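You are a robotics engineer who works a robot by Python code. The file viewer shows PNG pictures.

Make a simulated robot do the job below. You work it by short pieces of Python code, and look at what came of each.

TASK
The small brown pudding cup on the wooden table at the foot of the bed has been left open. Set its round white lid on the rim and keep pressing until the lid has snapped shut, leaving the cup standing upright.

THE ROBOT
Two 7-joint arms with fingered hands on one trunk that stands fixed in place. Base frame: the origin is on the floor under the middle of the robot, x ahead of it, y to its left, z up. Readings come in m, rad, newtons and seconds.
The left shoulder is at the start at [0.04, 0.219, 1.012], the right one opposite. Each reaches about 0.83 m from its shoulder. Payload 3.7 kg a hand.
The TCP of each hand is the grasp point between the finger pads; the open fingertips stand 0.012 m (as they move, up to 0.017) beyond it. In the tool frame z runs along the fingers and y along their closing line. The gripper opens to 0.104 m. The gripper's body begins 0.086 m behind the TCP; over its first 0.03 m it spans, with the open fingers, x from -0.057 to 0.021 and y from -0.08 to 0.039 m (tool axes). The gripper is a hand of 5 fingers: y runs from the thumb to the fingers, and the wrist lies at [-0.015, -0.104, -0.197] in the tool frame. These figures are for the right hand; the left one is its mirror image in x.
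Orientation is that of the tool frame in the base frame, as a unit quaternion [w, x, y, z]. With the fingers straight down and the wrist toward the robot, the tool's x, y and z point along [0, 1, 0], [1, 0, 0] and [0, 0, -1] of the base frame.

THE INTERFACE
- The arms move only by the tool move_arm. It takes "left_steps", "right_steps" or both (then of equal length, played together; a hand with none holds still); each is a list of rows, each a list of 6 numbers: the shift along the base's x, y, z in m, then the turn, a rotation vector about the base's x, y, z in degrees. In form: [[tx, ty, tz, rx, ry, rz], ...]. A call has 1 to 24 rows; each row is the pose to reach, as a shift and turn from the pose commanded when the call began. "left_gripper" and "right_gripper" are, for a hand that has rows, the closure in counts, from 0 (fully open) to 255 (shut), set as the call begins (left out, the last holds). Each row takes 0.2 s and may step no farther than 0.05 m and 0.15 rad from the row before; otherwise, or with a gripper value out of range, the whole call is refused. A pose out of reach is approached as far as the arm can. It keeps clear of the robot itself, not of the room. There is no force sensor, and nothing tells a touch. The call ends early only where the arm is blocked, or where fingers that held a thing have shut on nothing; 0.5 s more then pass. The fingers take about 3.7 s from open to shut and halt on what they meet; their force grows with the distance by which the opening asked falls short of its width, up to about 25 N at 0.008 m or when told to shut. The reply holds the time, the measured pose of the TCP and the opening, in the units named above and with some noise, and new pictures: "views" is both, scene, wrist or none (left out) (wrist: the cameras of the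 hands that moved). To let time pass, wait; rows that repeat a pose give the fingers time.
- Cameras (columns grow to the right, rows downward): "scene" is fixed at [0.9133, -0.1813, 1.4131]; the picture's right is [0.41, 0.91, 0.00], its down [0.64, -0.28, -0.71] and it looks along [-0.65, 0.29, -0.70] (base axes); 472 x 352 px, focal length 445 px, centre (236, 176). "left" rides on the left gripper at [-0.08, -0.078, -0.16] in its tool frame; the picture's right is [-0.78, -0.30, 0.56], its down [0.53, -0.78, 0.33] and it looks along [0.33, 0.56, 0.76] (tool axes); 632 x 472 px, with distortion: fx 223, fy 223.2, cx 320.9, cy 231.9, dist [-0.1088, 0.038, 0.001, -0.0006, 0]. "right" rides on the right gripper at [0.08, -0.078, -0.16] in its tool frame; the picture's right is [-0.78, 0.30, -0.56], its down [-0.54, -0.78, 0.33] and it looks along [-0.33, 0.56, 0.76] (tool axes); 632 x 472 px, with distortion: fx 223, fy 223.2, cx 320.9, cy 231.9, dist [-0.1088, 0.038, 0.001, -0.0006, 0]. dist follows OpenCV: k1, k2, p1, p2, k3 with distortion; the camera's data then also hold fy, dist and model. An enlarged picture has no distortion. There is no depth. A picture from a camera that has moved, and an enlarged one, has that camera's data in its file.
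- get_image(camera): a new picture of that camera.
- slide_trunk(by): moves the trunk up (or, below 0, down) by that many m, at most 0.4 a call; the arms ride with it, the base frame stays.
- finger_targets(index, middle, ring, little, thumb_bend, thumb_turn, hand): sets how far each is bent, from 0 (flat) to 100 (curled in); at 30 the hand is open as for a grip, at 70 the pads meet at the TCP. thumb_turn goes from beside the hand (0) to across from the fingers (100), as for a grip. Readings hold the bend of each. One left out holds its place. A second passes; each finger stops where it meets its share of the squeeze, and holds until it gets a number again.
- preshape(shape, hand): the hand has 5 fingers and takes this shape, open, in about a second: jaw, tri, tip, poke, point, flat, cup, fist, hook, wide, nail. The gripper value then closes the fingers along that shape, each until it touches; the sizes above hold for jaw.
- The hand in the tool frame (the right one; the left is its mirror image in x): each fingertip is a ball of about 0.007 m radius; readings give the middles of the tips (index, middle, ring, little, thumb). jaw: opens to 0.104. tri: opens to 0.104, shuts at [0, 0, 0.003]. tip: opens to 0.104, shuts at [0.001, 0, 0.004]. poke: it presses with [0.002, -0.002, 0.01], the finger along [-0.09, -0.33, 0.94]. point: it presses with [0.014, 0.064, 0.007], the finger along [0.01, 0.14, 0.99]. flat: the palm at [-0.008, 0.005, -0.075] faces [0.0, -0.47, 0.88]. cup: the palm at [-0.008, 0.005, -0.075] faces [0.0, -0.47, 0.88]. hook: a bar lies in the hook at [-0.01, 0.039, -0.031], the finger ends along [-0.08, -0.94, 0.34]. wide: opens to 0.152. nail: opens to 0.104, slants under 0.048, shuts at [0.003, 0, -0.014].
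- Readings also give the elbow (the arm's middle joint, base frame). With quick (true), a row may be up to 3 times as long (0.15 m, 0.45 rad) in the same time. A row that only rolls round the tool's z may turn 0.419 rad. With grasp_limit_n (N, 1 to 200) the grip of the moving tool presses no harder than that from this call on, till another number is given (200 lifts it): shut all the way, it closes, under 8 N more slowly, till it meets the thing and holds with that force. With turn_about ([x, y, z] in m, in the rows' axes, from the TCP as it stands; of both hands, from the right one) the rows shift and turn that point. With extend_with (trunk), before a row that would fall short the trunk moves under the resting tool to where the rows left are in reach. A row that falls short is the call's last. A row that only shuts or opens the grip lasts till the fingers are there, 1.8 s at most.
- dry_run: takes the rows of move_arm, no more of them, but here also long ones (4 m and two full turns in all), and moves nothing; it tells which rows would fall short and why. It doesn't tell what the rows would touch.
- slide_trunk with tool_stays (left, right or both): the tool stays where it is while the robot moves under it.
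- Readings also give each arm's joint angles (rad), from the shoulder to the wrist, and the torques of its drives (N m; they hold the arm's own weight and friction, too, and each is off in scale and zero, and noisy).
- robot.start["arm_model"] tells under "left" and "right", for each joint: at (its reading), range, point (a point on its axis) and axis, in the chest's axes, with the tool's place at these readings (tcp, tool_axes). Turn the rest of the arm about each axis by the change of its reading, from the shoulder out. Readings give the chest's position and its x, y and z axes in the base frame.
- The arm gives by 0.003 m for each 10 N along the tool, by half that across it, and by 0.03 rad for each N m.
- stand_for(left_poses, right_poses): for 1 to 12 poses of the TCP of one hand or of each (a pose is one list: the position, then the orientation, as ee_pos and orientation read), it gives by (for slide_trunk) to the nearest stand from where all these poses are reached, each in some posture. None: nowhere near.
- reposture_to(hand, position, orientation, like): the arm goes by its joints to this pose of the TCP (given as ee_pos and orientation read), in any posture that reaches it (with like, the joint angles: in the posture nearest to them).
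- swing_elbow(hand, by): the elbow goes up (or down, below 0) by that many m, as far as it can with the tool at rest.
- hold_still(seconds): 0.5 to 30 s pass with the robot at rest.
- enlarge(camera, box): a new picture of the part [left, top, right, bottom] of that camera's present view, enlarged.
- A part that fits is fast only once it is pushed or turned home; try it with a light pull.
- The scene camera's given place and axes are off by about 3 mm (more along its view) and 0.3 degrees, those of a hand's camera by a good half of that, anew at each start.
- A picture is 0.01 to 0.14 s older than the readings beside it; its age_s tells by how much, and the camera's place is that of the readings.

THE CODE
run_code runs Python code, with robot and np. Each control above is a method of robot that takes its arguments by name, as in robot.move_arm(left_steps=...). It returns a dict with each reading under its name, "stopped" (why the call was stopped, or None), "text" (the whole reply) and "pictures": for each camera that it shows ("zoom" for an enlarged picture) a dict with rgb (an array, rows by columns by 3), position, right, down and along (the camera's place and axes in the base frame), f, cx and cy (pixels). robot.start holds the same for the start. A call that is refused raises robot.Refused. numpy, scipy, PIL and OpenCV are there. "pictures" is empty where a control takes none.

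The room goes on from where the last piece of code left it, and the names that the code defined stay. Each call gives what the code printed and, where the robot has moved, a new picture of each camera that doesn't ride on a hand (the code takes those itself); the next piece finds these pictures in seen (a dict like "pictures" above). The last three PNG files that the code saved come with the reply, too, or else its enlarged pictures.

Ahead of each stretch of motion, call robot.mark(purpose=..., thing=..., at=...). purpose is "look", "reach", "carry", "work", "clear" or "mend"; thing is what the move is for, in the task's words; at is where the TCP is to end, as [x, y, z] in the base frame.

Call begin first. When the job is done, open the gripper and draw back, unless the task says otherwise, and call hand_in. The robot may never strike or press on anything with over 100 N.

Request:
begin()

```text
The code runs in /workdir/runs/start0.
clock: 0.0
left_ee_pos: [0.527, 0.1328, 0.965]
left_orientation: [-0.002, 0.707, 0.707, 0.0]
left_width: 0.1036
left_shape: jaw
left_bend: [30.0, 30.0, 30.0, 30.0, 30.0, 97.0]
left_fingertips: [[-0.0055, 0.0581, 0.0027], [0.0112, 0.0586, 0.0044], [0.0276, 0.0597, 0.0001], [0.0426, 0.0571, -0.0188], [0.0005, -0.0594, 0.0018]]
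left_joint angles: [1.325, 0.414, -0.693, 1.777, 0.787, -2.007, 0.808]
left_joint torques: [15.53, 0.79, 4.62, 1.81, -0.51, 0.51, 0.02]
left_elbow: [0.3299, 0.336, 0.9549]
right_ee_pos: [0.4781, -0.3198, 1.0147]
right_orientation: [-0.001, 0.707, 0.708, 0.0]
right_width: 0.1037
right_shape: jaw
right_bend: [30.0, 30.0, 30.0, 30.0, 30.0, 97.0]
right_fingertips: [[0.0066, 0.0576, 0.0027], [-0.011, 0.0588, 0.0037], [-0.028, 0.0582, -0.0005], [-0.0431, 0.0574, -0.0192], [0.0001, -0.0581, 0.0021]]
right_joint angles: [1.36, 0.916, -0.524, 1.826, 1.15, -1.953, 0.562]
right_joint torques: [13.39, 1.86, 5.13, 0.08, -0.42, 0.5, -0.04]
right_elbow: [0.2427, -0.4649, 0.986]
trunk travel left (down, up): [-0.249, 0.222]
chest position: [0.0031, -0.0007, 1.0128]
chest axes: [[1.0, -0.0002, -0.0018], [0.0002, 1.0, 0.0009], [0.0018, -0.0009, 1.0]]
at 0 s; pictures: scene
```

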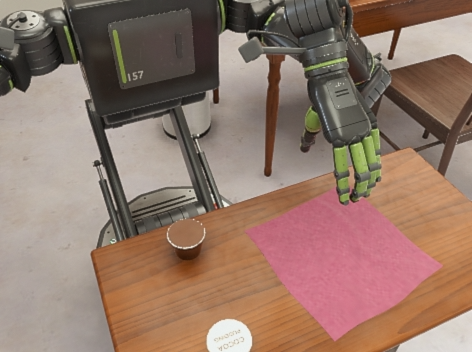

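```python
from PIL import Image
print(robot.start.keys())
print(robot.start['arm_model'])
def sv(p,name,s=1):
    im=Image.fromarray(np.asarray(p['rgb']).astype(np.uint8))
    if s!=1: im=im.resize((int(im.width*s),int(im.height*s)),Image.LANCZOS)
    im.save(name)
def info(p): return {k:v for k,v in p.items() if k!='rgb'}
z1=robot.enlarge(camera='scene',box=[150,205,230,265])['pictures']
print(z1.keys())
z1=z1['zoom'];print(info(z1),z1['rgb'].shape);sv(z1,'z1.png')
z2=robot.enlarge(camera='scene',box=[190,292,270,352])['pictures']['zoom'];sv(z2,'z2.png');print(info(z2))
r=robot.get_image(camera='right')['pictures']['right'];print(info(r))
l=robot.get_image(camera='left')['pictures']['left'];print(info(l))
Image.fromarray(np.hstack([l['rgb'],r['rgb']])).save('lr.png')
```

```text
dict_keys(['stopped', 'text', 'clock', 'left_ee_pos', 'left_orientation', 'left_width', 'left_shape', 'left_bend', 'left_fingertips', 'left_joint angles', 'left_joint torques', 'left_elbow', 'right_ee_pos', 'right_orientation', 'right_width', 'right_shape', 'right_bend', 'right_fingertips', 'right_joint angles', 'right_joint torques', 'right_elbow', 'trunk travel left (down, up)', 'chest position', 'chest axes', 'pictures', 'arm_model'])
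{'left': {'at': [1.3254, 0.41294, -0.69377, 1.77744, 0.78697, -2.00783, 0.80879], 'range': [[-1.15192, 2.96706], [-0.40143, 2.56563], [-2.56563, 2.56563], [0.03491, 2.51327], [-2.86234, 2.86234], [-2.00713, 2.00713], [-3.00197, 3.00197]], 'point': [[0.0382, 0.1515, 0.0005], [0.0382, 0.22, 0.0005], [0.1228, 0.2582, -0.0206], [0.3288, 0.3356, -0.056], [0.3708, 0.2797, 0.0095], [0.4191, 0.1493, 0.152], [0.4523, 0.1492, 0.1081]], 'axis': [[0.0, -1.0, 0.0009], [0.2412, 0.0009, 0.9705], [-0.8889, -0.4011, 0.2213], [0.1452, -0.7048, -0.6943], [-0.2429, 0.6549, -0.7156], [-0.5767, -0.6907, -0.4363], [-0.6039, 0.0007, 0.797]], 'slides': [False, False, False, False, False, False, False], 'tcp': [0.5241, 0.1341, -0.045], 'tool_axes': [[0.0001, 1.0, -0.0008], [1.0, -0.0001, 0.0027], [0.0027, -0.0008, -1.0]]}, 'right': {'at': [1.35961, 0.9163, -0.52447, 1.82509, 1.15087, -1.95302, 0.562], 'range': [[-1.15192, 2.96706], [-0.40143, 2.56563], [-2.56563, 2.56563], [0.03491, 2.51327], [-2.86234, 2.86234], [-2.00713, 2.00713], [-3.00197, 3.00197]], 'point': [[0.0382, -0.1497, 0.0008], [0.0382, -0.2182, 0.0009], [0.0948, -0.2937, -0.0111], [0.2384, -0.4638, -0.0238], [0.2903, -0.4312, 0.0499], [0.3701, -0.3326, 0.2034], [0.4033, -0.3327, 0.1595]], 'axis': [[0.0, -1.0, 0.0009], [-0.2078, -0.0009, -0.9782], [0.5954, -0.7935, -0.1258], [-0.5677, -0.5263, 0.633], [0.4005, 0.4952, 0.7709], [0.4253, -0.8457, 0.3223], [0.6036, -0.0002, -0.7973]], 'slides': [False, False, False, False, False, False, False], 'tcp': [0.4749, -0.3177, 0.0063], 'tool_axes': [[-0.0006, 1.0, -0.0008], [1.0, 0.0006, 0.0023], [0.0023, -0.0008, -1.0]]}}
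dict_keys(['zoom'])
{'position': array([ 0.9133, -0.1813,  1.4131]), 'right': array([0.4055, 0.9141, 0.    ]), 'down': array([ 0.6395, -0.2837, -0.7145]), 'along': array([-0.6531,  0.2897, -0.6997]), 'f': 2608.5, 'cx': 505.9, 'cy': -170.1, 'age_s': 0.072} (352, 472, 3)
{'position': array([ 0.9133, -0.1813,  1.4131]), 'right': array([0.4055, 0.9141, 0.    ]), 'down': array([ 0.6395, -0.2837, -0.7145]), 'along': array([-0.6531,  0.2897, -0.6997]), 'f': 2608.5, 'cx': 271.2, 'cy': -680.5, 'age_s': 0.072}
{'position': array([ 0.4018, -0.2408,  1.1763]), 'right': array([ 0.2962, -0.7767,  0.5558]), 'down': array([-0.7785, -0.5335, -0.3305]), 'along': array([ 0.5533, -0.3348, -0.7627]), 'f': 223.0, 'cx': 320.9, 'cy': 231.9, 'fy': 223.2, 'dist': array([-0.1088,  0.038 ,  0.001 , -0.0006,  0.    ]), 'model': 'radial', 'age_s': 0.028}
{'position': array([0.4508, 0.0523, 1.125 ]), 'right': array([-0.2967, -0.7761, -0.5564]), 'down': array([-0.7769,  0.535 , -0.3321]), 'along': array([ 0.5554,  0.3338, -0.7617]), 'f': 223.0, 'cx': 320.9, 'cy': 231.9, 'fy': 223.2, 'dist': array([-0.1088,  0.038 ,  0.001 , -0.0006,  0.    ]), 'model': 'radial', 'age_s': 0.029}
at 0 s; pictures: z1.png, z2.png, lr.png
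```

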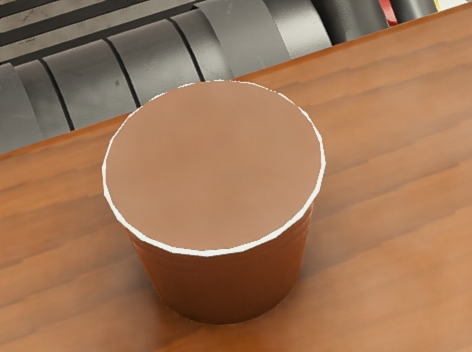

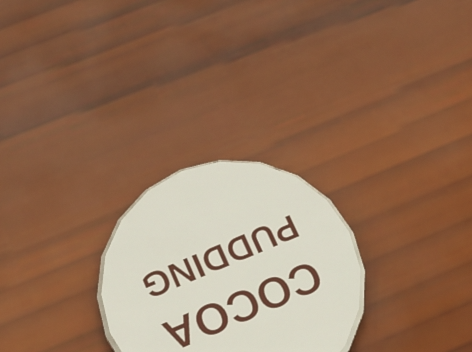

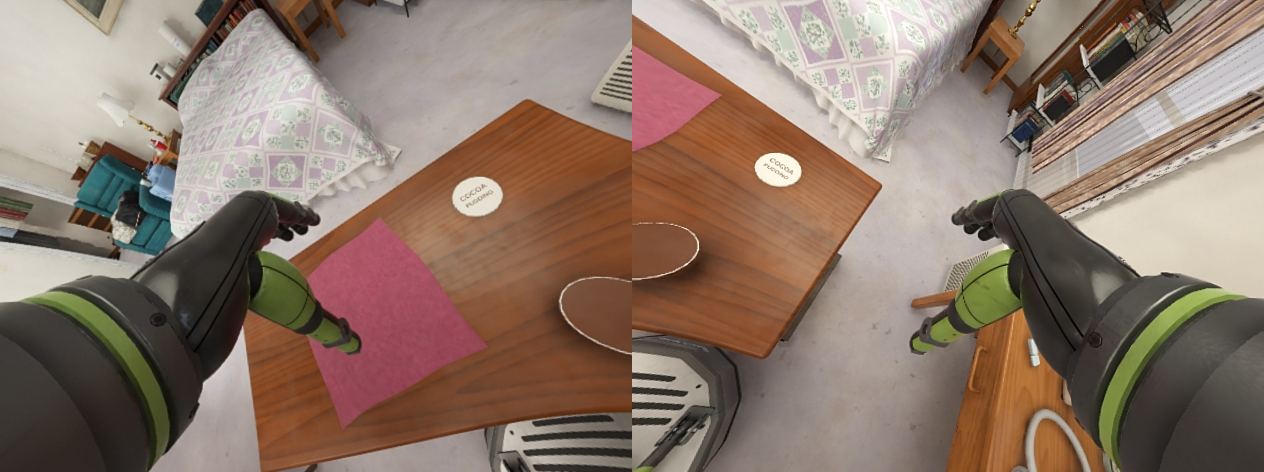

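```python
def zoom(cam,box): return robot.enlarge(camera=cam,box=box)['pictures']['zoom']
zl=zoom('left',[437,166,517,226]); zr=zoom('right',[106,139,186,199])
zlc=zoom('left',[512,265,632,365]); zrc=zoom('right',[0,205,110,295])
for z in (zl,zr,zlc,zrc): print(info(z),z['rgb'].shape)
sv(zl,'a.png');sv(zr,'b.png')
def cat(ps,name):
    h=max(p['rgb'].shape[0] for p in ps)
    Image.fromarray(np.hstack([np.pad(p['rgb'],((0,h-p['rgb'].shape[0]),(0,0),(0,0))) for p in ps])).save(name)
cat([zlc,zrc],'c.png')
```

```text
{'position': array([0.4508, 0.0523, 1.125 ]), 'right': array([-0.2967, -0.7761, -0.5564]), 'down': array([-0.7769,  0.535 , -0.3321]), 'along': array([ 0.5554,  0.3338, -0.7617]), 'f': 1533.2, 'cx': -822.3, 'cy': 502.1, 'age_s': 0.029} (472, 632, 3)
{'position': array([ 0.4018, -0.2408,  1.1763]), 'right': array([ 0.2962, -0.7767,  0.5558]), 'down': array([-0.7785, -0.5335, -0.3305]), 'along': array([ 0.5533, -0.3348, -0.7627]), 'f': 1525.7, 'cx': 1590.8, 'cy': 698.4, 'age_s': 0.028} (472, 632, 3)
{'position': array([0.4508, 0.0523, 1.125 ]), 'right': array([-0.2967, -0.7761, -0.5564]), 'down': array([-0.7769,  0.535 , -0.3321]), 'along': array([ 0.5554,  0.3338, -0.7617]), 'f': 964.8, 'cx': -840.6, 'cy': -149.5, 'age_s': 0.029} (472, 632, 3)
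{'position': array([ 0.4018, -0.2408,  1.1763]), 'right': array([ 0.2962, -0.7767,  0.5558]), 'down': array([-0.7785, -0.5335, -0.3305]), 'along': array([ 0.5533, -0.3348, -0.7627]), 'f': 1085.3, 'cx': 1686.9, 'cy': 142.9, 'age_s': 0.028} (472, 632, 3)
at 0 s; pictures: a.png, b.png, c.png
```

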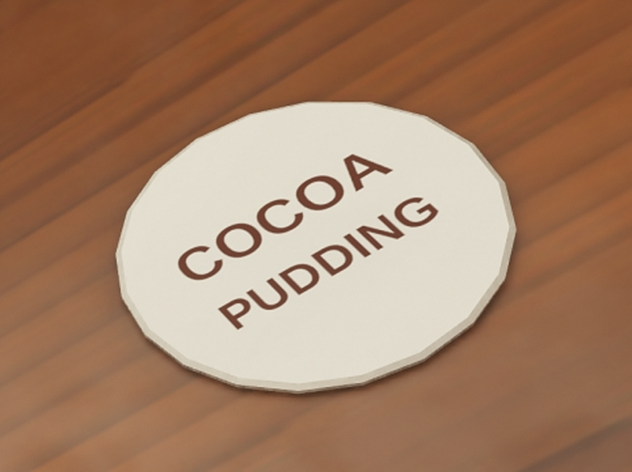

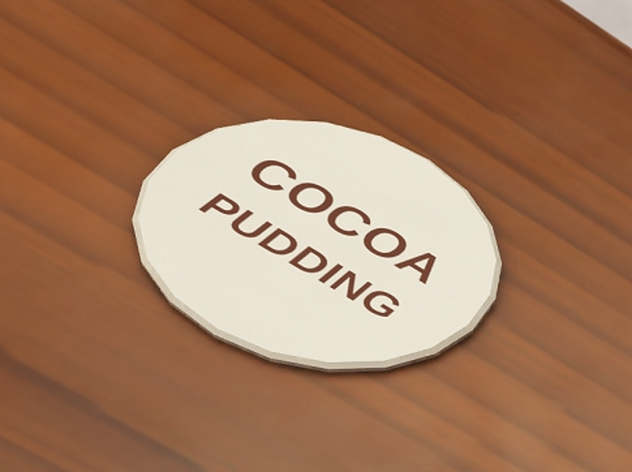

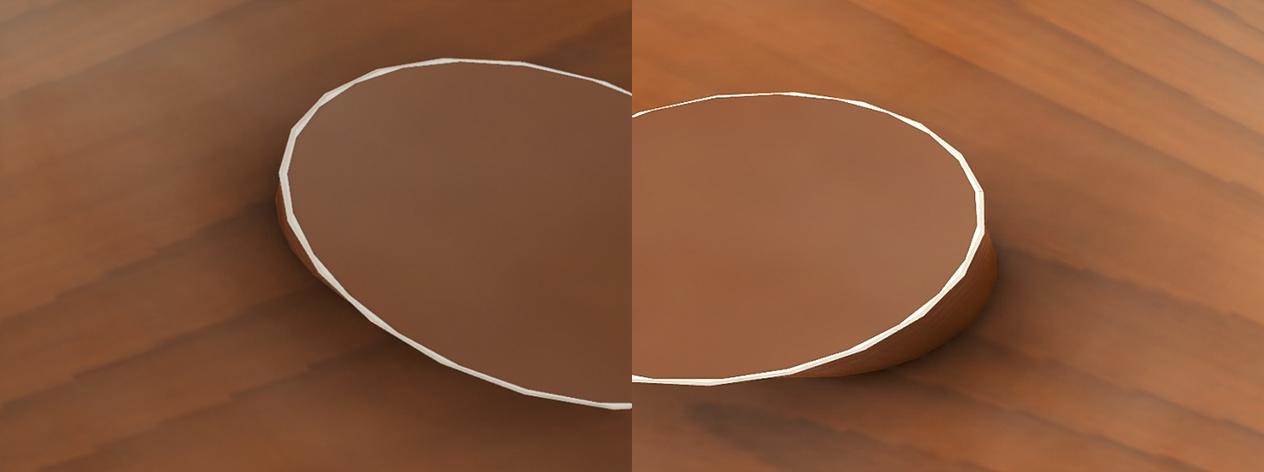

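```python
import cv2
from scipy.optimize import least_squares
from scipy.spatial.transform import Rotation as Rot
def ray(p,uv):
    uv=np.atleast_2d(np.array(uv,float))
    if 'dist' in p:
        K=np.array([[p['f'],0,p['cx']],[0,p['fy'],p['cy']],[0,0,1]])
        n=cv2.undistortPoints(uv[:,None,:],K,np.array(p['dist']))[:,0,:]
    else: n=(uv-[p['cx'],p['cy']])/p['f']
    d=n[:,:1]*p['right']+n[:,1:]*p['down']+p['along']
    return d/np.linalg.norm(d,axis=1,keepdims=True)
def onz(p,uv,z):
    d=ray(p,uv);return p['position']+d*((z-p['position'][2])/d[:,2:])
def proj(p,X):
    X=np.atleast_2d(X)-p['position']
    c=np.stack([X@p['right'],X@p['down'],X@p['along']],1)
    if 'dist' in p:
        K=np.array([[p['f'],0,p['cx']],[0,p['fy'],p['cy']],[0,0,1]])
        return cv2.projectPoints(c,np.zeros(3),np.zeros(3),K,np.array(p['dist']))[0][:,0,:]
    return c[:,:2]/c[:,2:]*p['f']+[p['cx'],p['cy']]
def tri(obs):
    A=np.zeros((3,3));b=np.zeros(3)
    for p,uv in obs:
        d=ray(p,uv)[0];M=np.eye(3)-np.outer(d,d);A+=M;b+=M@p['position']
    X=np.linalg.solve(A,b)
    return X,[float(np.linalg.norm(np.cross(X-p['position'],ray(p,uv)[0]))) for p,uv in obs]
def white(p,th=150):
    im=p['rgb'].astype(int);return ((im[...,2]>th)&(im[...,1]>th)).astype(np.uint8)
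def outline(p,th=140):
    m=white(p,th);cs,_=cv2.findContours(m,cv2.RETR_EXTERNAL,cv2.CHAIN_APPROX_NONE)
    c=max(cs,key=cv2.contourArea)[:,0,:].astype(float)
    h,w=m.shape
    return c[(c[:,0]>1)&(c[:,0]<w-2)&(c[:,1]>1)&(c[:,1]<h-2)]
def fitc(obs,x0):
    def res(x): return np.concatenate([np.linalg.norm(onz(p,c,x[2])[:,:2]-x[:2],axis=1)-x[3] for p,c in obs])
    s=least_squares(res,x0,loss='soft_l1',f_scale=0.001);return s.x,np.std(s.fun)
def fit1(p,c,z):
    P=onz(p,c,z)[:,:2]
    s=least_squares(lambda x:np.linalg.norm(P-x[:2],axis=1)-x[2],[*P.mean(0),0.03]);return s.x,np.std(s.fun)
lo=[(p,outline(p)) for p in (zl,zr,z2)]
print('lid',fitc(lo,[0.6,-0.1,0.75,0.035]))
print('lid wrist only',fitc(lo[:2],[0.6,-0.1,0.75,0.035]))
print('A apex', tri([(zl,(350,156)),(zr,(435,256)),(z2,(187,350))]))
print('P foot', tri([(zl,(240,328)),(zr,(202,208)),(z2,(290,216))]))
def rimpts(p,th=190,mask=None):
    m=white(p,th)
    if mask is not None: m=m*mask
    v,u=np.nonzero(m);return np.stack([u,v],1).astype(float)
mk=np.zeros((352,472),np.uint8);cv2.ellipse(mk,(214,167),(116,93),0,0,360,1,-1);mk[:110]=0
co=[(z1,rimpts(z1,200,mk)),(zlc,rimpts(zlc,170)),(zrc,rimpts(zrc,180))]
print('cup',fitc(co,[0.4,-0.1,0.8,0.035]))
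for z in (0.80,0.81,0.82,0.83,0.84,0.85):
    print(z,[np.round(fit1(p,c,z)[0],4) for p,c in co])
sc=robot.start['pictures']['scene']
print('cloth corner',tri([(sc,(246,231)),(l,(487,346))]),tri([(sc,(335,341)),(l,(381,218)),(r,(89,95))]))
print('table corner',tri([(sc,(91,251)),(r,(133,357))]),tri([(l,(528,99)),(r,(250,185))]))
```

```text
lid (array([ 0.61362454, -0.06031224,  0.7385811 ,  0.03573157]), np.float64(0.0015217748547189363))
lid wrist only (array([ 0.61157234, -0.06002802,  0.74181122,  0.03559519]), np.float64(0.0005949660103216337))
A apex (array([ 0.62674357, -0.0785089 ,  0.73705184]), [0.0018193706330520746, 0.0027195093619837287, 0.0018401160801473015])
P foot (array([ 0.60397876, -0.03838025,  0.73785634]), [0.001691344989599836, 0.0026712058479073358, 0.001864993182120986])
cup (array([ 0.41835528, -0.05976043,  0.78352473,  0.03288653]), np.float64(0.0017943582685329203))
0.8 [array([ 0.4353, -0.0644,  0.0324]), array([ 0.4192, -0.0559,  0.0321]), array([ 0.4164, -0.0652,  0.0323])]
0.81 [array([ 0.4431, -0.0663,  0.0319]), array([ 0.4202, -0.0525,  0.0311]), array([ 0.4161, -0.0699,  0.0315])]
0.82 [array([ 0.4509, -0.0682,  0.0314]), array([ 0.4211, -0.0492,  0.0301]), array([ 0.4157, -0.0745,  0.0306])]
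0.83 [array([ 0.4587, -0.0701,  0.0308]), array([ 0.4221, -0.0459,  0.0292]), array([ 0.4153, -0.0792,  0.0297])]
0.84 [array([ 0.4665, -0.072 ,  0.0303]), array([ 0.4231, -0.0426,  0.0282]), array([ 0.4149, -0.0839,  0.0289])]
0.85 [array([ 0.4743, -0.0739,  0.0298]), array([ 0.4241, -0.0392,  0.0272]), array([ 0.4145, -0.0885,  0.028 ])]
cloth corner (array([0.42110781, 0.0559451 , 0.7279834 ]), [0.0022654015938414394, 0.0022654015938415287]) (array([0.68186647, 0.09347647, 0.73336952]), [0.0023216920621629256, 0.0022537902237931367, 0.0036230274163161964])
table corner (array([ 0.34492123, -0.22714138,  0.72525988]), [0.0013743431365712832, 0.0013743431365714086]) (array([ 0.71542292, -0.22578285,  0.73854268]), [0.0001871133759619743, 0.00018711337596181437])
at 0 s; pictures: none, as the robot has not moved
```

```python
f1=zoom('scene',[320,150,400,210]);f2=zoom('scene',[280,110,340,155]);f3=zoom('right',[260,300,340,360]);f4=zoom('right',[305,185,385,245])
cat([f1,f2],'a.png');cat([f3,f4],'b.png')
a=Image.fromarray(zl['rgb']).crop((220,330,420,410)).resize((1200,480),Image.BICUBIC)
b=Image.fromarray(zr['rgb']).crop((260,320,460,400)).resize((1200,480),Image.BICUBIC)
Image.fromarray(np.vstack([np.array(a),np.array(b)])).save('c.png')
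```

```text
at 0 s; pictures: a.png, b.png, c.png
```

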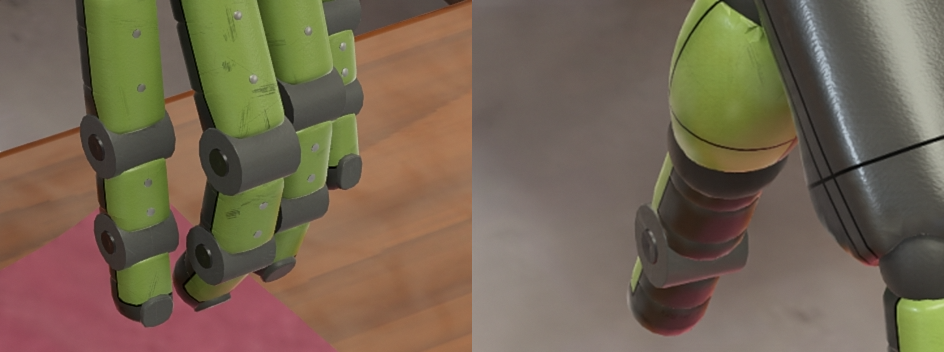

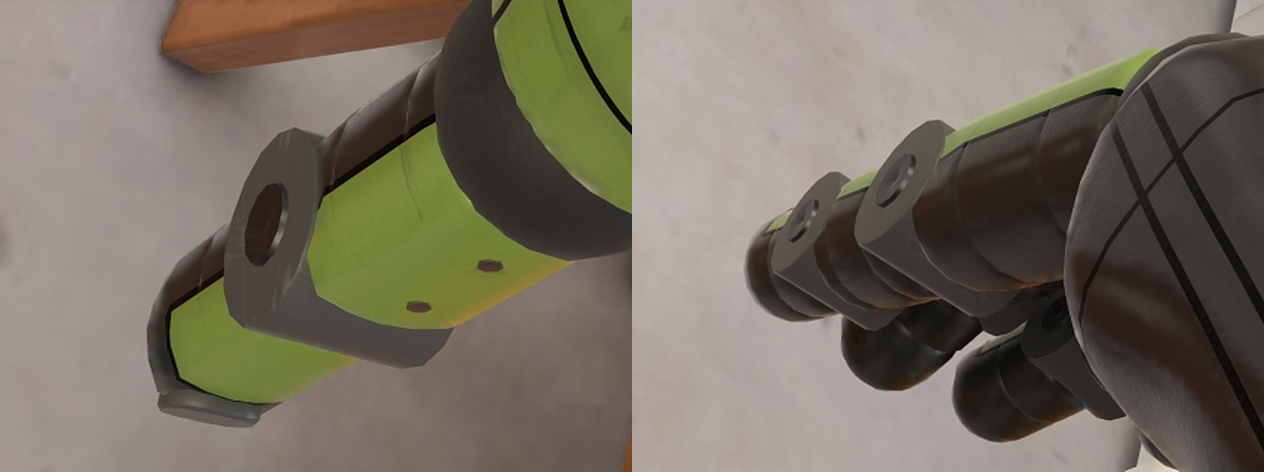

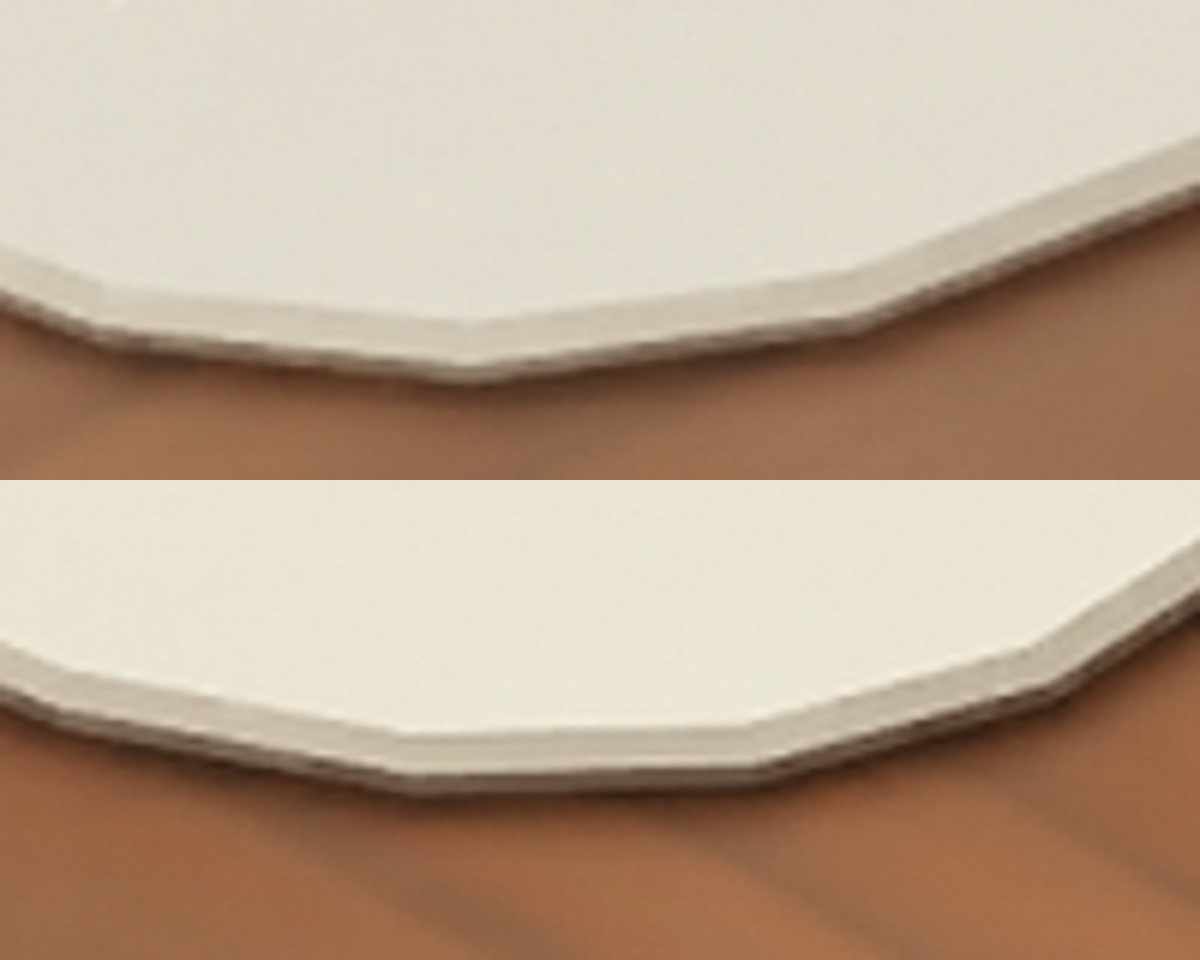

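```python
R0=Rot.from_matrix(np.array([[0,1,0],[1,0,0],[0,0,-1.]]).T)
def q2R(q): return Rot.from_quat([q[1],q[2],q[3],q[0]])
def R2q(R): q=R.as_quat();return [q[3],q[0],q[1],q[2]]
p0=np.array(robot.start['right_ee_pos'])
for yaw in (0,20,35,50):
    rows=[[*(np.array(t)-p0),0,0,yaw] for t in ([0.612,-0.06,0.85],[0.612,-0.06,0.745],[0.612,-0.06,0.82],[0.418,-0.06,0.84],[0.418,-0.06,0.78],[0.418,-0.06,0.88])]
    d=robot.dry_run(right_steps=rows);print(yaw,d['text'])
print(d.keys())
```

```text
0 every row is in reach
right fingertips at the last pose, as now bent (base frame): [[0.475, -0.053, 0.879], [0.476, -0.07, 0.878], [0.476, -0.087, 0.882], [0.474, -0.102, 0.901], [0.358, -0.059, 0.88]]
20 every row is in reach
right fingertips at the last pose, as now bent (base frame): [[0.47, -0.033, 0.879], [0.477, -0.049, 0.878], [0.482, -0.065, 0.882], [0.486, -0.08, 0.901], [0.362, -0.079, 0.88]]
35 every row is in reach
right fingertips at the last pose, as now bent (base frame): [[0.462, -0.021, 0.879], [0.472, -0.034, 0.878], [0.482, -0.048, 0.882], [0.489, -0.061, 0.901], [0.369, -0.093, 0.88]]
50 every row is in reach
right fingertips at the last pose, as now bent (base frame): [[0.45, -0.011, 0.879], [0.464, -0.021, 0.878], [0.477, -0.032, 0.882], [0.487, -0.043, 0.901], [0.38, -0.104, 0.88]]
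dict_keys(['stopped', 'text', 'every row is in reach', 'right fingertips at the last pose, as now bent (base frame)', 'pictures'])
at 0 s; pictures: scene
```

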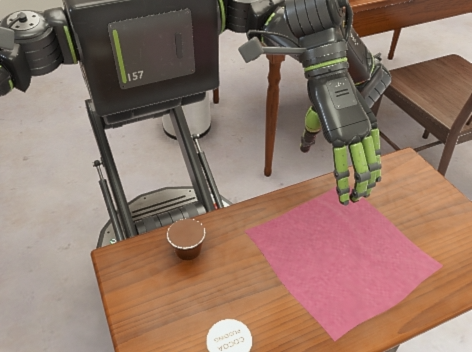

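```python
S={'p':np.array(robot.start['right_ee_pos']),'R':q2R(robot.start['right_orientation'])}
def RY(y): return Rot.from_euler('z',y,degrees=True)*R0
def show(o):
    for k in ('stopped','clock','right_ee_pos','right_orientation','right_width','right_bend','right_fingertips','right_joint angles','right_joint torques','chest position'): print(k,o.get(k))
def go(p,R=None,n=6,via=None,hold=0,ease=True,**kw):
    p=np.array(p,float);R=S['R'] if R is None else R
    rv=(R*S['R'].inv()).as_rotvec(degrees=True);rows=[]
    for i in range(1,n+1):
        t=i/n;s=(1-np.cos(np.pi*t))/2 if ease else t
        pts=[S['p']]+[np.array(v,float) for v in (via or [])]+[p]
        while len(pts)>1: pts=[(1-s)*a+s*b for a,b in zip(pts[:-1],pts[1:])]
        rows.append([float(x) for x in (*(pts[0]-S['p']),*(rv*s))])
    rows+=[rows[-1]]*hold
    o=robot.move_arm(right_steps=rows,**kw);S['p']=p;S['R']=R;S['o']=o;show(o);return o
robot.mark(purpose='reach',thing='round white lid',at=[0.612,-0.060,0.747])
o=robot.preshape(shape='tri',hand='right');show(o)
o=go([0.612,-0.060,0.80],RY(45),n=14,via=[[0.605,-0.09,0.91]],right_gripper=40,views='both')
o1=o;w1=o['pictures']['right'];sv(w1,'a.png',2)
```

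```text
stopped None
clock 0.9
right_ee_pos [0.4779, -0.3196, 1.015]
right_orientation [-0.001, 0.707, 0.708, 0.0]
right_width 0.1019
right_bend [31.0, 30.0, 92.0, 92.0, 30.0, 97.0]
right_fingertips [[0.0075, 0.0578, 0.0023], [-0.0091, 0.0594, 0.0042], [-0.0252, -0.0078, -0.0507], [-0.036, -0.0095, -0.0556], [0.0001, -0.0581, 0.0021]]
right_joint angles [1.361, 0.916, -0.525, 1.824, 1.152, -1.955, 0.564]
right_joint torques [13.61, 1.58, 4.92, 0.04, -0.42, 0.48, -0.08]
chest position [0.003, -0.0007, 1.0128]
stopped None
clock 4.7
right_ee_pos [0.6114, -0.0591, 0.8012]
right_orientation [0.0, 0.385, 0.923, 0.0]
right_width 0.0882
right_bend [36.0, 36.0, 95.0, 96.0, 37.0, 98.0]
right_fingertips [[0.0087, 0.0502, 0.0041], [-0.0088, 0.0514, 0.0041], [-0.0253, -0.0073, -0.0563], [-0.036, -0.0078, -0.0618], [-0.0002, -0.0521, 0.0022]]
right_joint angles [1.216, 0.377, -0.981, 1.295, 1.131, -1.239, -0.038]
right_joint torques [19.68, 1.04, 6.23, 2.39, 0.1, 0.5, 0.0]
chest position [0.0019, 0.0007, 1.0118]
at 5 s; pictures: scene, a.png
```

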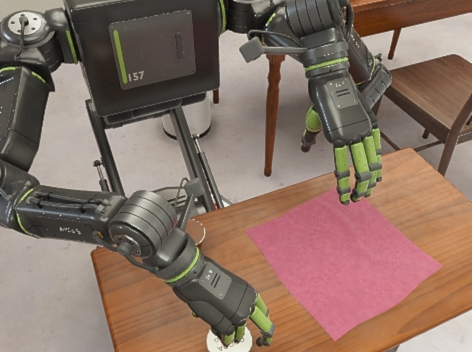

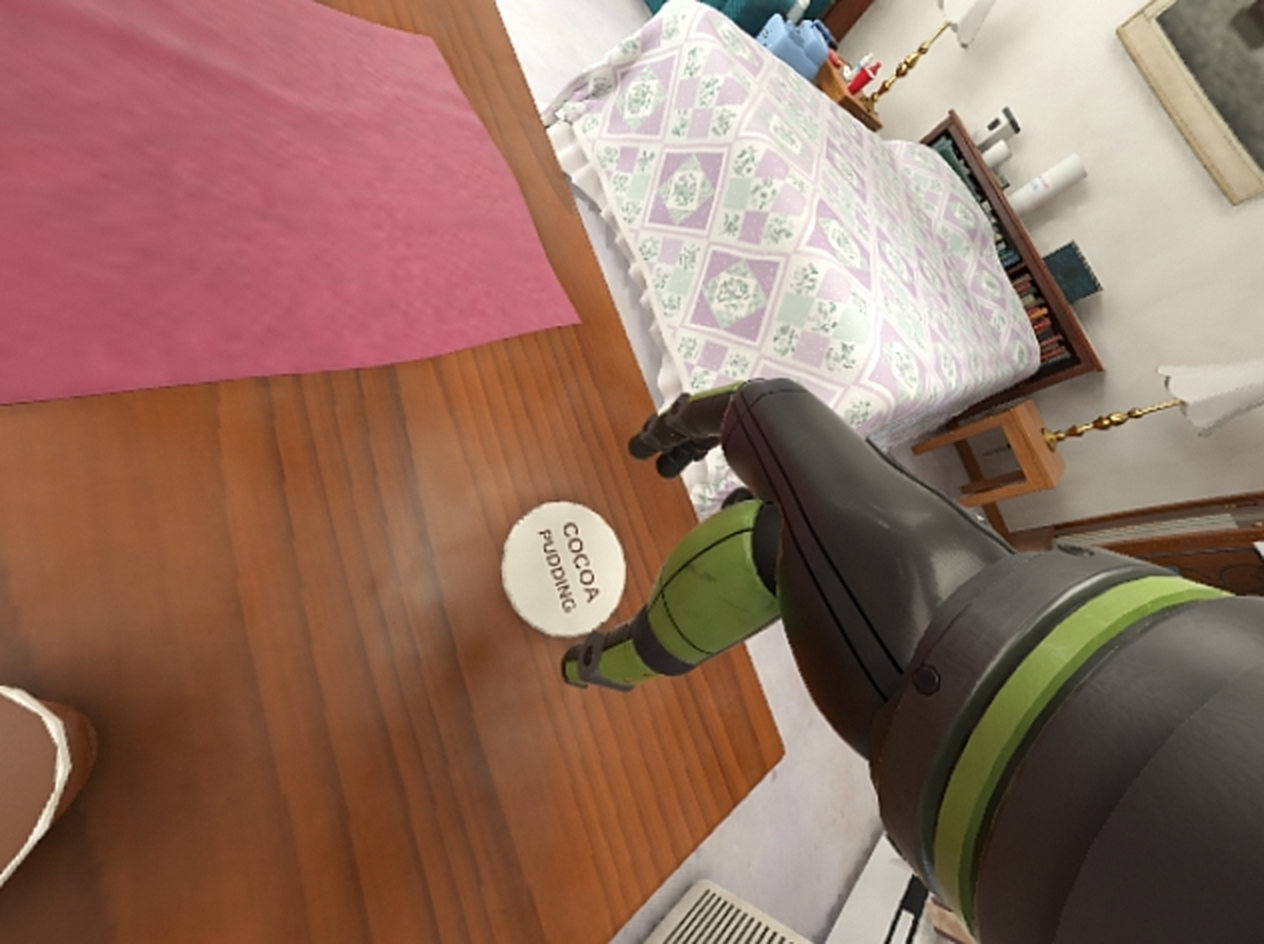

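```python
zr2=zoom('right',[229,244,335,324]);sv(zr2,'a.png',2)
zrc2=zoom('right',[0,335,140,450])
zf2=zoom('right',[290,180,396,260]);zt2=zoom('right',[250,290,356,370])
zk2=zoom('right',[237,121,343,201])
zl2=zoom('left',[430,110,570,230])
cat([zf2,zt2],'b.png');cat([zl2,zrc2],'c.png')
lo2=(zr2,outline(zr2))
print(info(zr2))
for z in (0.732,0.736,0.740,0.744):
    print(z,[np.round(fit1(p,c,z)[0],4) for p,c in lo+[lo2]])
```

```text
{'position': array([ 0.4994, -0.0579,  0.9625]), 'right': array([ 0.7552, -0.3437,  0.5582]), 'down': array([-0.1761, -0.9266, -0.3323]), 'along': array([ 0.6315,  0.1526, -0.7603]), 'f': 1270.9, 'cx': 545.6, 'cy': -69.2, 'age_s': 0.039}
0.732 [array([ 0.6164, -0.0629,  0.0365]), array([ 0.6154, -0.0558,  0.0363]), array([ 0.6144, -0.0605,  0.0358]), array([ 0.6147, -0.0591,  0.0373])]
0.736 [array([ 0.6147, -0.0617,  0.0362]), array([ 0.6135, -0.0574,  0.036 ]), array([ 0.6161, -0.0612,  0.0356]), array([ 0.6127, -0.059 ,  0.0366])]
0.74 [array([ 0.6131, -0.0606,  0.0358]), array([ 0.6116, -0.0591,  0.0357]), array([ 0.6179, -0.0619,  0.0354]), array([ 0.6107, -0.059 ,  0.036 ])]
0.744 [array([ 0.6114, -0.0594,  0.0354]), array([ 0.6097, -0.0608,  0.0354]), array([ 0.6196, -0.0626,  0.0352]), array([ 0.6087, -0.059 ,  0.0353])]
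at 5 s; pictures: a.png, b.png, c.png
```

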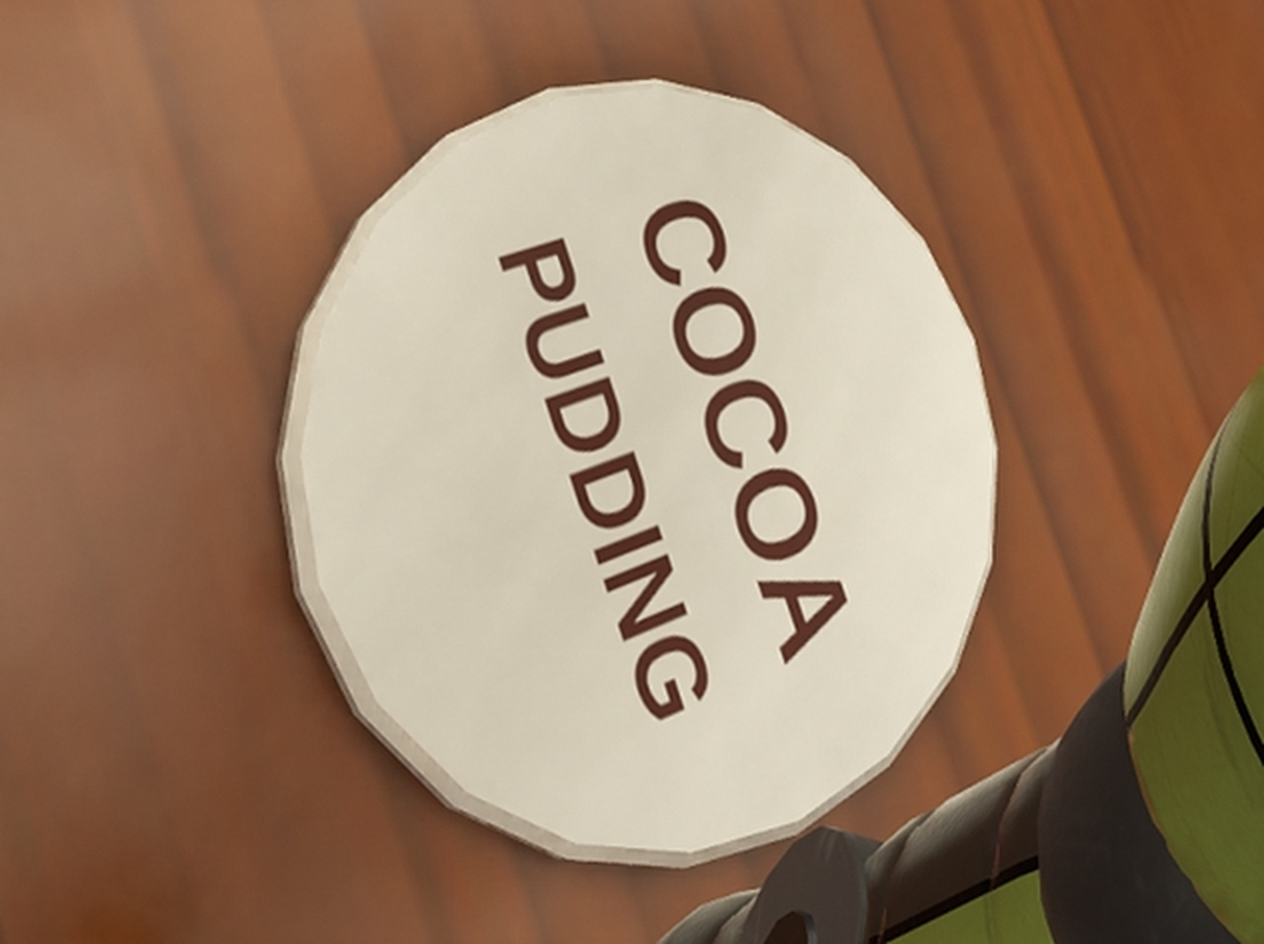

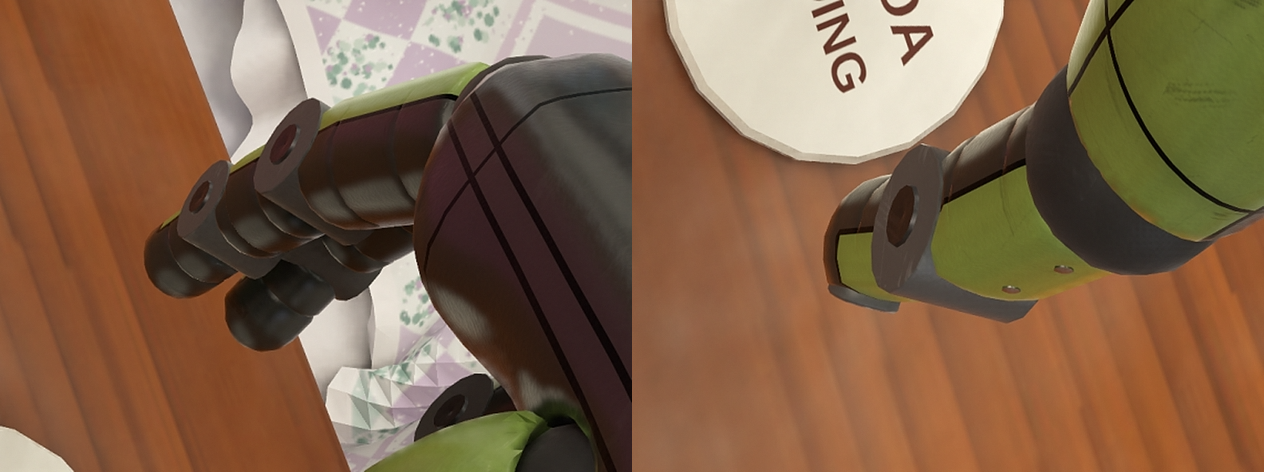

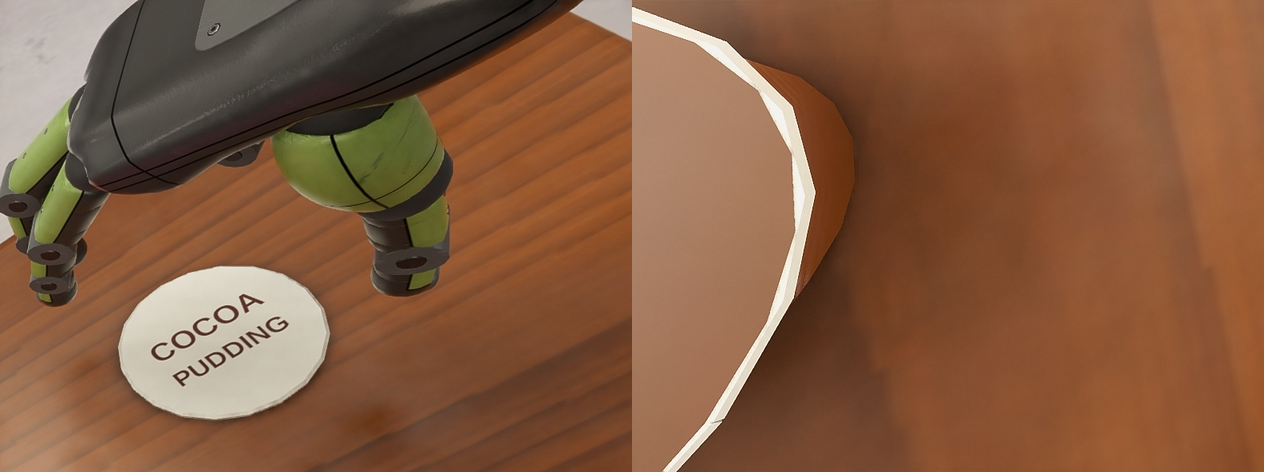

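```python
from scipy import ndimage as ni
def ortho(p,c,z,h=0.07,res=0.0002):
    g=np.arange(-h,h,res);X,Y=np.meshgrid(c[0]+g,c[1]+g)
    uv=proj(p,np.stack([X.ravel(),Y.ravel(),np.full(X.size,z)],1)).astype(np.float32)
    u=uv[:,0].reshape(X.shape);v=uv[:,1].reshape(X.shape)
    return cv2.remap(p['rgb'],u,v,cv2.INTER_LINEAR)
os_=[ortho(p,(0.612,-0.06),0.74) for p in (zr2,z2,zr,zl)]
Image.fromarray(np.vstack([np.hstack(os_[:2]),np.hstack(os_[2:])])).save('a.png')
def feat(im,kind):
    f=im.astype(float)
    if kind=='wood':
        m=(f[...,0]>f[...,1]*1.3)&(f[...,0]>80)
        yy,xx=np.mgrid[:700,:700];m&=np.hypot(xx-355,yy-350)>235
        m=ni.binary_erosion(m,iterations=6)
    else:
        yy,xx=np.mgrid[:700,:700];m=(np.hypot(xx-355,yy-350)<145)&(f.sum(2)>0);m=ni.binary_erosion(m,iterations=4)
    g=f[...,0]
    def bl(s): return ni.gaussian_filter(g*m,s)/(ni.gaussian_filter(m*1.,s)+1e-6)
    return (bl(2)-bl(12))*m,m
def xc(a,b,dys,dxs):
    best=[]
    for dy in dys:
        for dx in dxs:
            B=np.roll(b[0],(-dy,-dx),(0,1));M=np.roll(b[1],(-dy,-dx),(0,1))&a[1]
            best.append(((a[0][M]*B[M]).sum()/np.sqrt((a[0][M]**2).sum()*(B[M]**2).sum()),dx,dy))
    return max(best)
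os_=[o_[:700,:700] for o_ in os_]
for i,j in ((0,1),(2,1),(3,1)):
    a=feat(os_[i],'t');b=feat(os_[j],'t')
    t=xc(a,b,range(-30,30,3),range(0,60,3));t=xc(a,b,range(t[2]-3,t[2]+4),range(t[1]-3,t[1]+4))
    w=xc(feat(os_[i],'wood'),feat(os_[j],'wood'),[t[2]+5],range(-40,60))
    print(i,j,t,w)
print(tri([(w1,(290.5,161.5)),(r,(89,95))]),tri([(w1,(392,377)),(r,(250,185)),(l,(528,99))]))
```

```text
0 1 (np.float64(0.9159718407821348), 28, -12) (np.float64(0.6145292946716087), 50, -7)
2 1 (np.float64(0.9802236638789186), 23, -16) (np.float64(0.9309939559116112), 45, -11)
3 1 (np.float64(0.9771833448754769), 16, -3) (np.float64(0.8710638810906784), 36, 2)
(array([0.68072523, 0.09632168, 0.7353239 ]), [6.347710730996041e-06, 6.347710731215372e-06]) (array([ 0.71559264, -0.22595679,  0.73758069]), [0.0008452442333537223, 0.0003115730759662937, 0.0006679891958567254])
at 5 s; pictures: a.png
```

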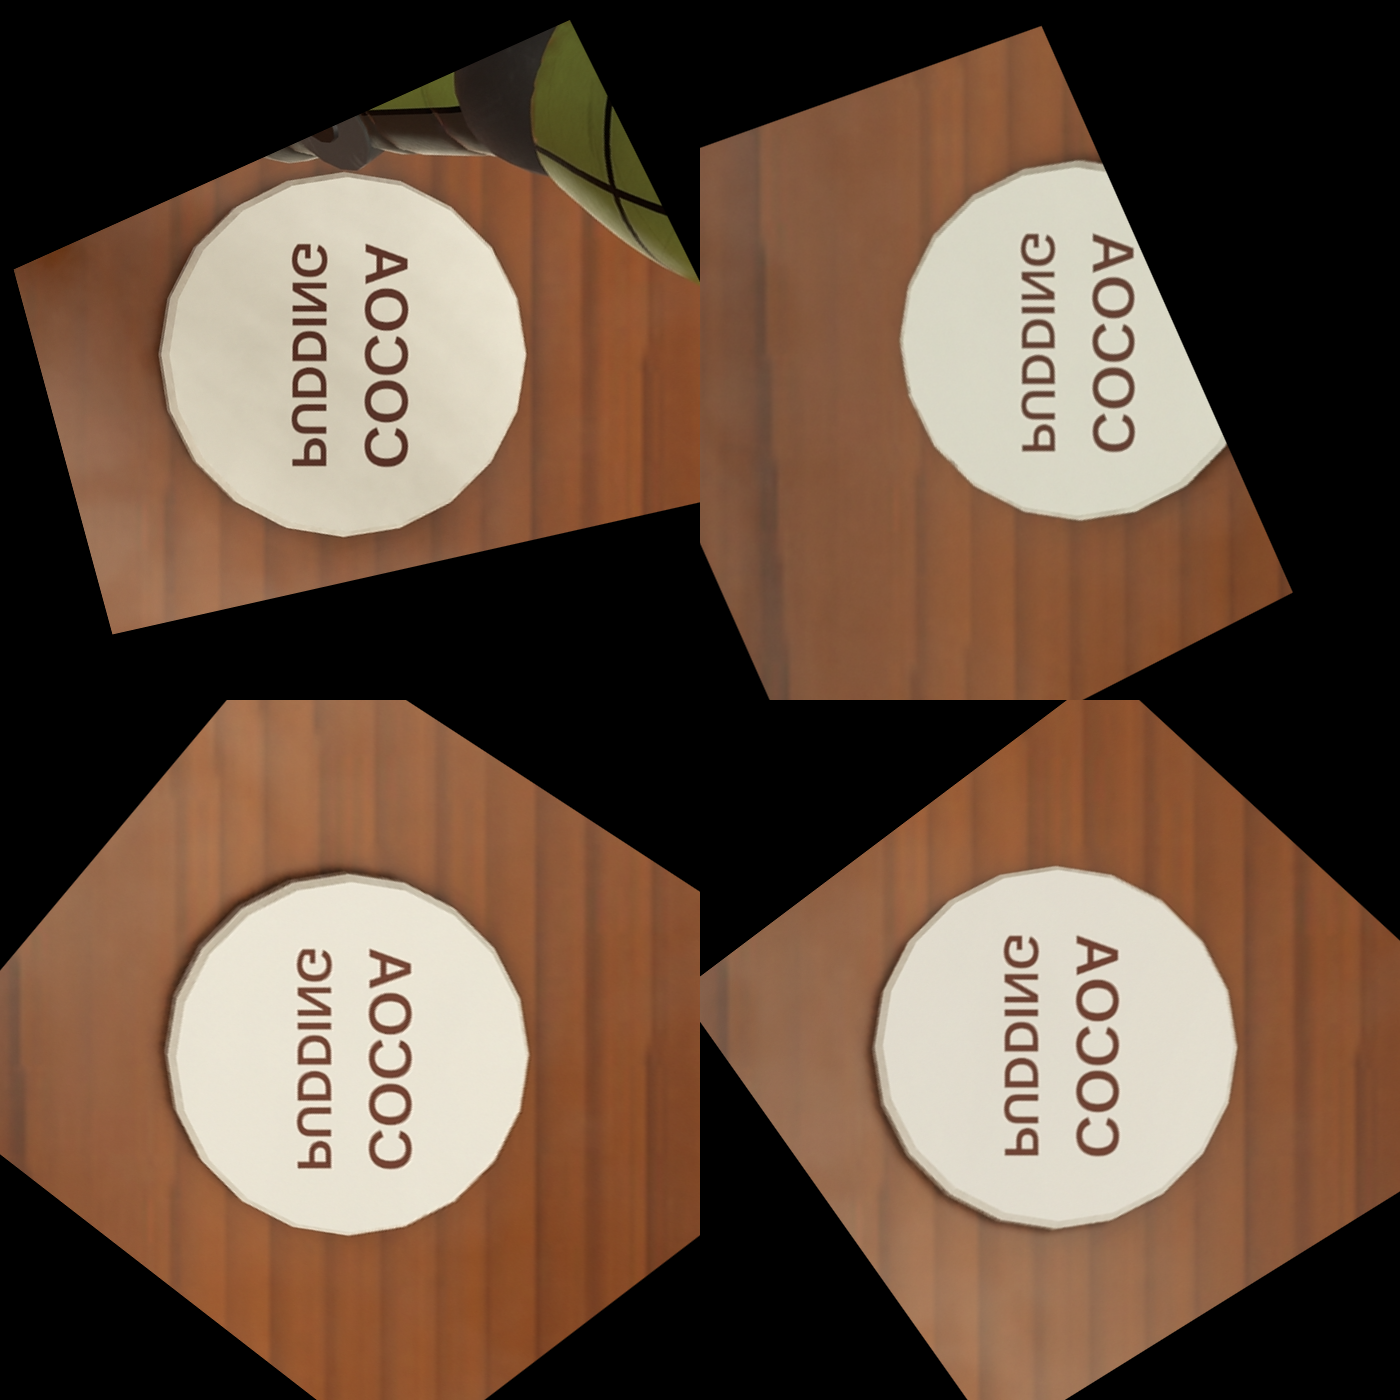

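```python
g=[cv2.GaussianBlur(o_[...,1].astype(np.float32),(0,0),1.5) for o_ in os_]
T=g[0][225:485,270:430]
pts=np.array([[25,20],[135,20],[25,240],[135,240]],float)
LP=[]
for k,(p,sh) in enumerate(zip((zr2,z2,zr,zl),((0,0),(28,-12),(5,4),(12,-9)))):
    W=np.array([[1,0,270+sh[0]],[0,1,225+sh[1]]],np.float32)
    cc,W=cv2.findTransformECC(T,g[k],W,cv2.MOTION_AFFINE,(3,200,1e-7),None,1)
    q=pts@W[:,:2].T+W[:,2]
    X=np.c_[0.612-0.07+q[:,0]*0.0002,-0.06-0.07+q[:,1]*0.0002,np.full(4,0.74)]
    LP.append(proj(p,X));print(k,cc,W.round(4).tolist())
oc=[ortho(p,(0.42,-0.06),0.786,h=0.05,res=0.00016) for p in (z1,zlc,zrc,zrc2)]
Image.fromarray(np.vstack([np.hstack(oc[:2]),np.hstack(oc[2:])])).save('a.png')
def tipsW(o): return q2R(o['right_orientation']).apply(o['right_fingertips'])+o['right_ee_pos']
tw=tipsW(o1);print(tw)
print(proj(zf2,tw[:2]),proj(zt2,tw[4]),proj(zl2,tw[[0,1,4]]))
zs2=zoom('scene',[215,292,295,352]);print(proj(zs2,tw[[0,1,4]]))
def draw(p,X,r=0.007):
    im=p['rgb'].copy()
    for x in np.atleast_2d(X):
        d=x-p['position'];d/=np.linalg.norm(d);a=np.cross(d,[0,0,1.]);a/=np.linalg.norm(a);b=np.cross(d,a)
        t=np.linspace(0,2*np.pi,24)[:,None]
        for u in proj(p,x+r*(a*np.cos(t)+b*np.sin(t))): cv2.circle(im,(int(round(u[0])),int(round(u[1]))),1,(0,255,255),-1)
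    return {'rgb':im}
cat([draw(zf2,tw[:2]),draw(zt2,tw[4])],'b.png');cat([draw(zl2,tw[[0,1,4]]),draw(zs2,tw[[0,1,4]])],'c.png')
```

```text
0 1.0000000068636765 [[1.0, -0.0, 270.0], [0.0, 1.0, 225.0]]
1 0.7602152356675744 [[0.958899974822998, 0.014399999752640724, 298.8992919921875], [0.00430000014603138, 0.9776999950408936, 215.1522979736328]]
2 0.9953622947684769 [[0.986299991607666, 0.0015999999595806003, 275.2283935546875], [-0.0017000000225380063, 0.9873999953269958, 230.43679809570312]]
3 0.9950485475228094 [[0.9891999959945679, 0.0031999999191612005, 281.9331970214844], [-0.0010999999940395355, 0.9901999831199646, 216.8551025390625]]
[[ 0.64095087 -0.01759727  0.7971    ]
 [ 0.65411651 -0.02918847  0.7971    ]
 [ 0.62401359 -0.08221444  0.8575    ]
 [ 0.63118676 -0.09016967  0.863     ]
 [ 0.57451843 -0.09589945  0.799     ]]
[[188.22153868 264.09712674]
 [267.31193262 313.22903049]] [[260.62973177 242.36878129]] [[ 63.49333992 287.84410077]
 [ 71.20574402 250.01437574]
 [411.38816588 268.92620211]]
[[ 280.31216971  191.9884138 ]
 [ 261.92243134  255.57419984]
 [-104.47296058   83.48137528]]
at 5 s; pictures: a.png, b.png, c.png
```

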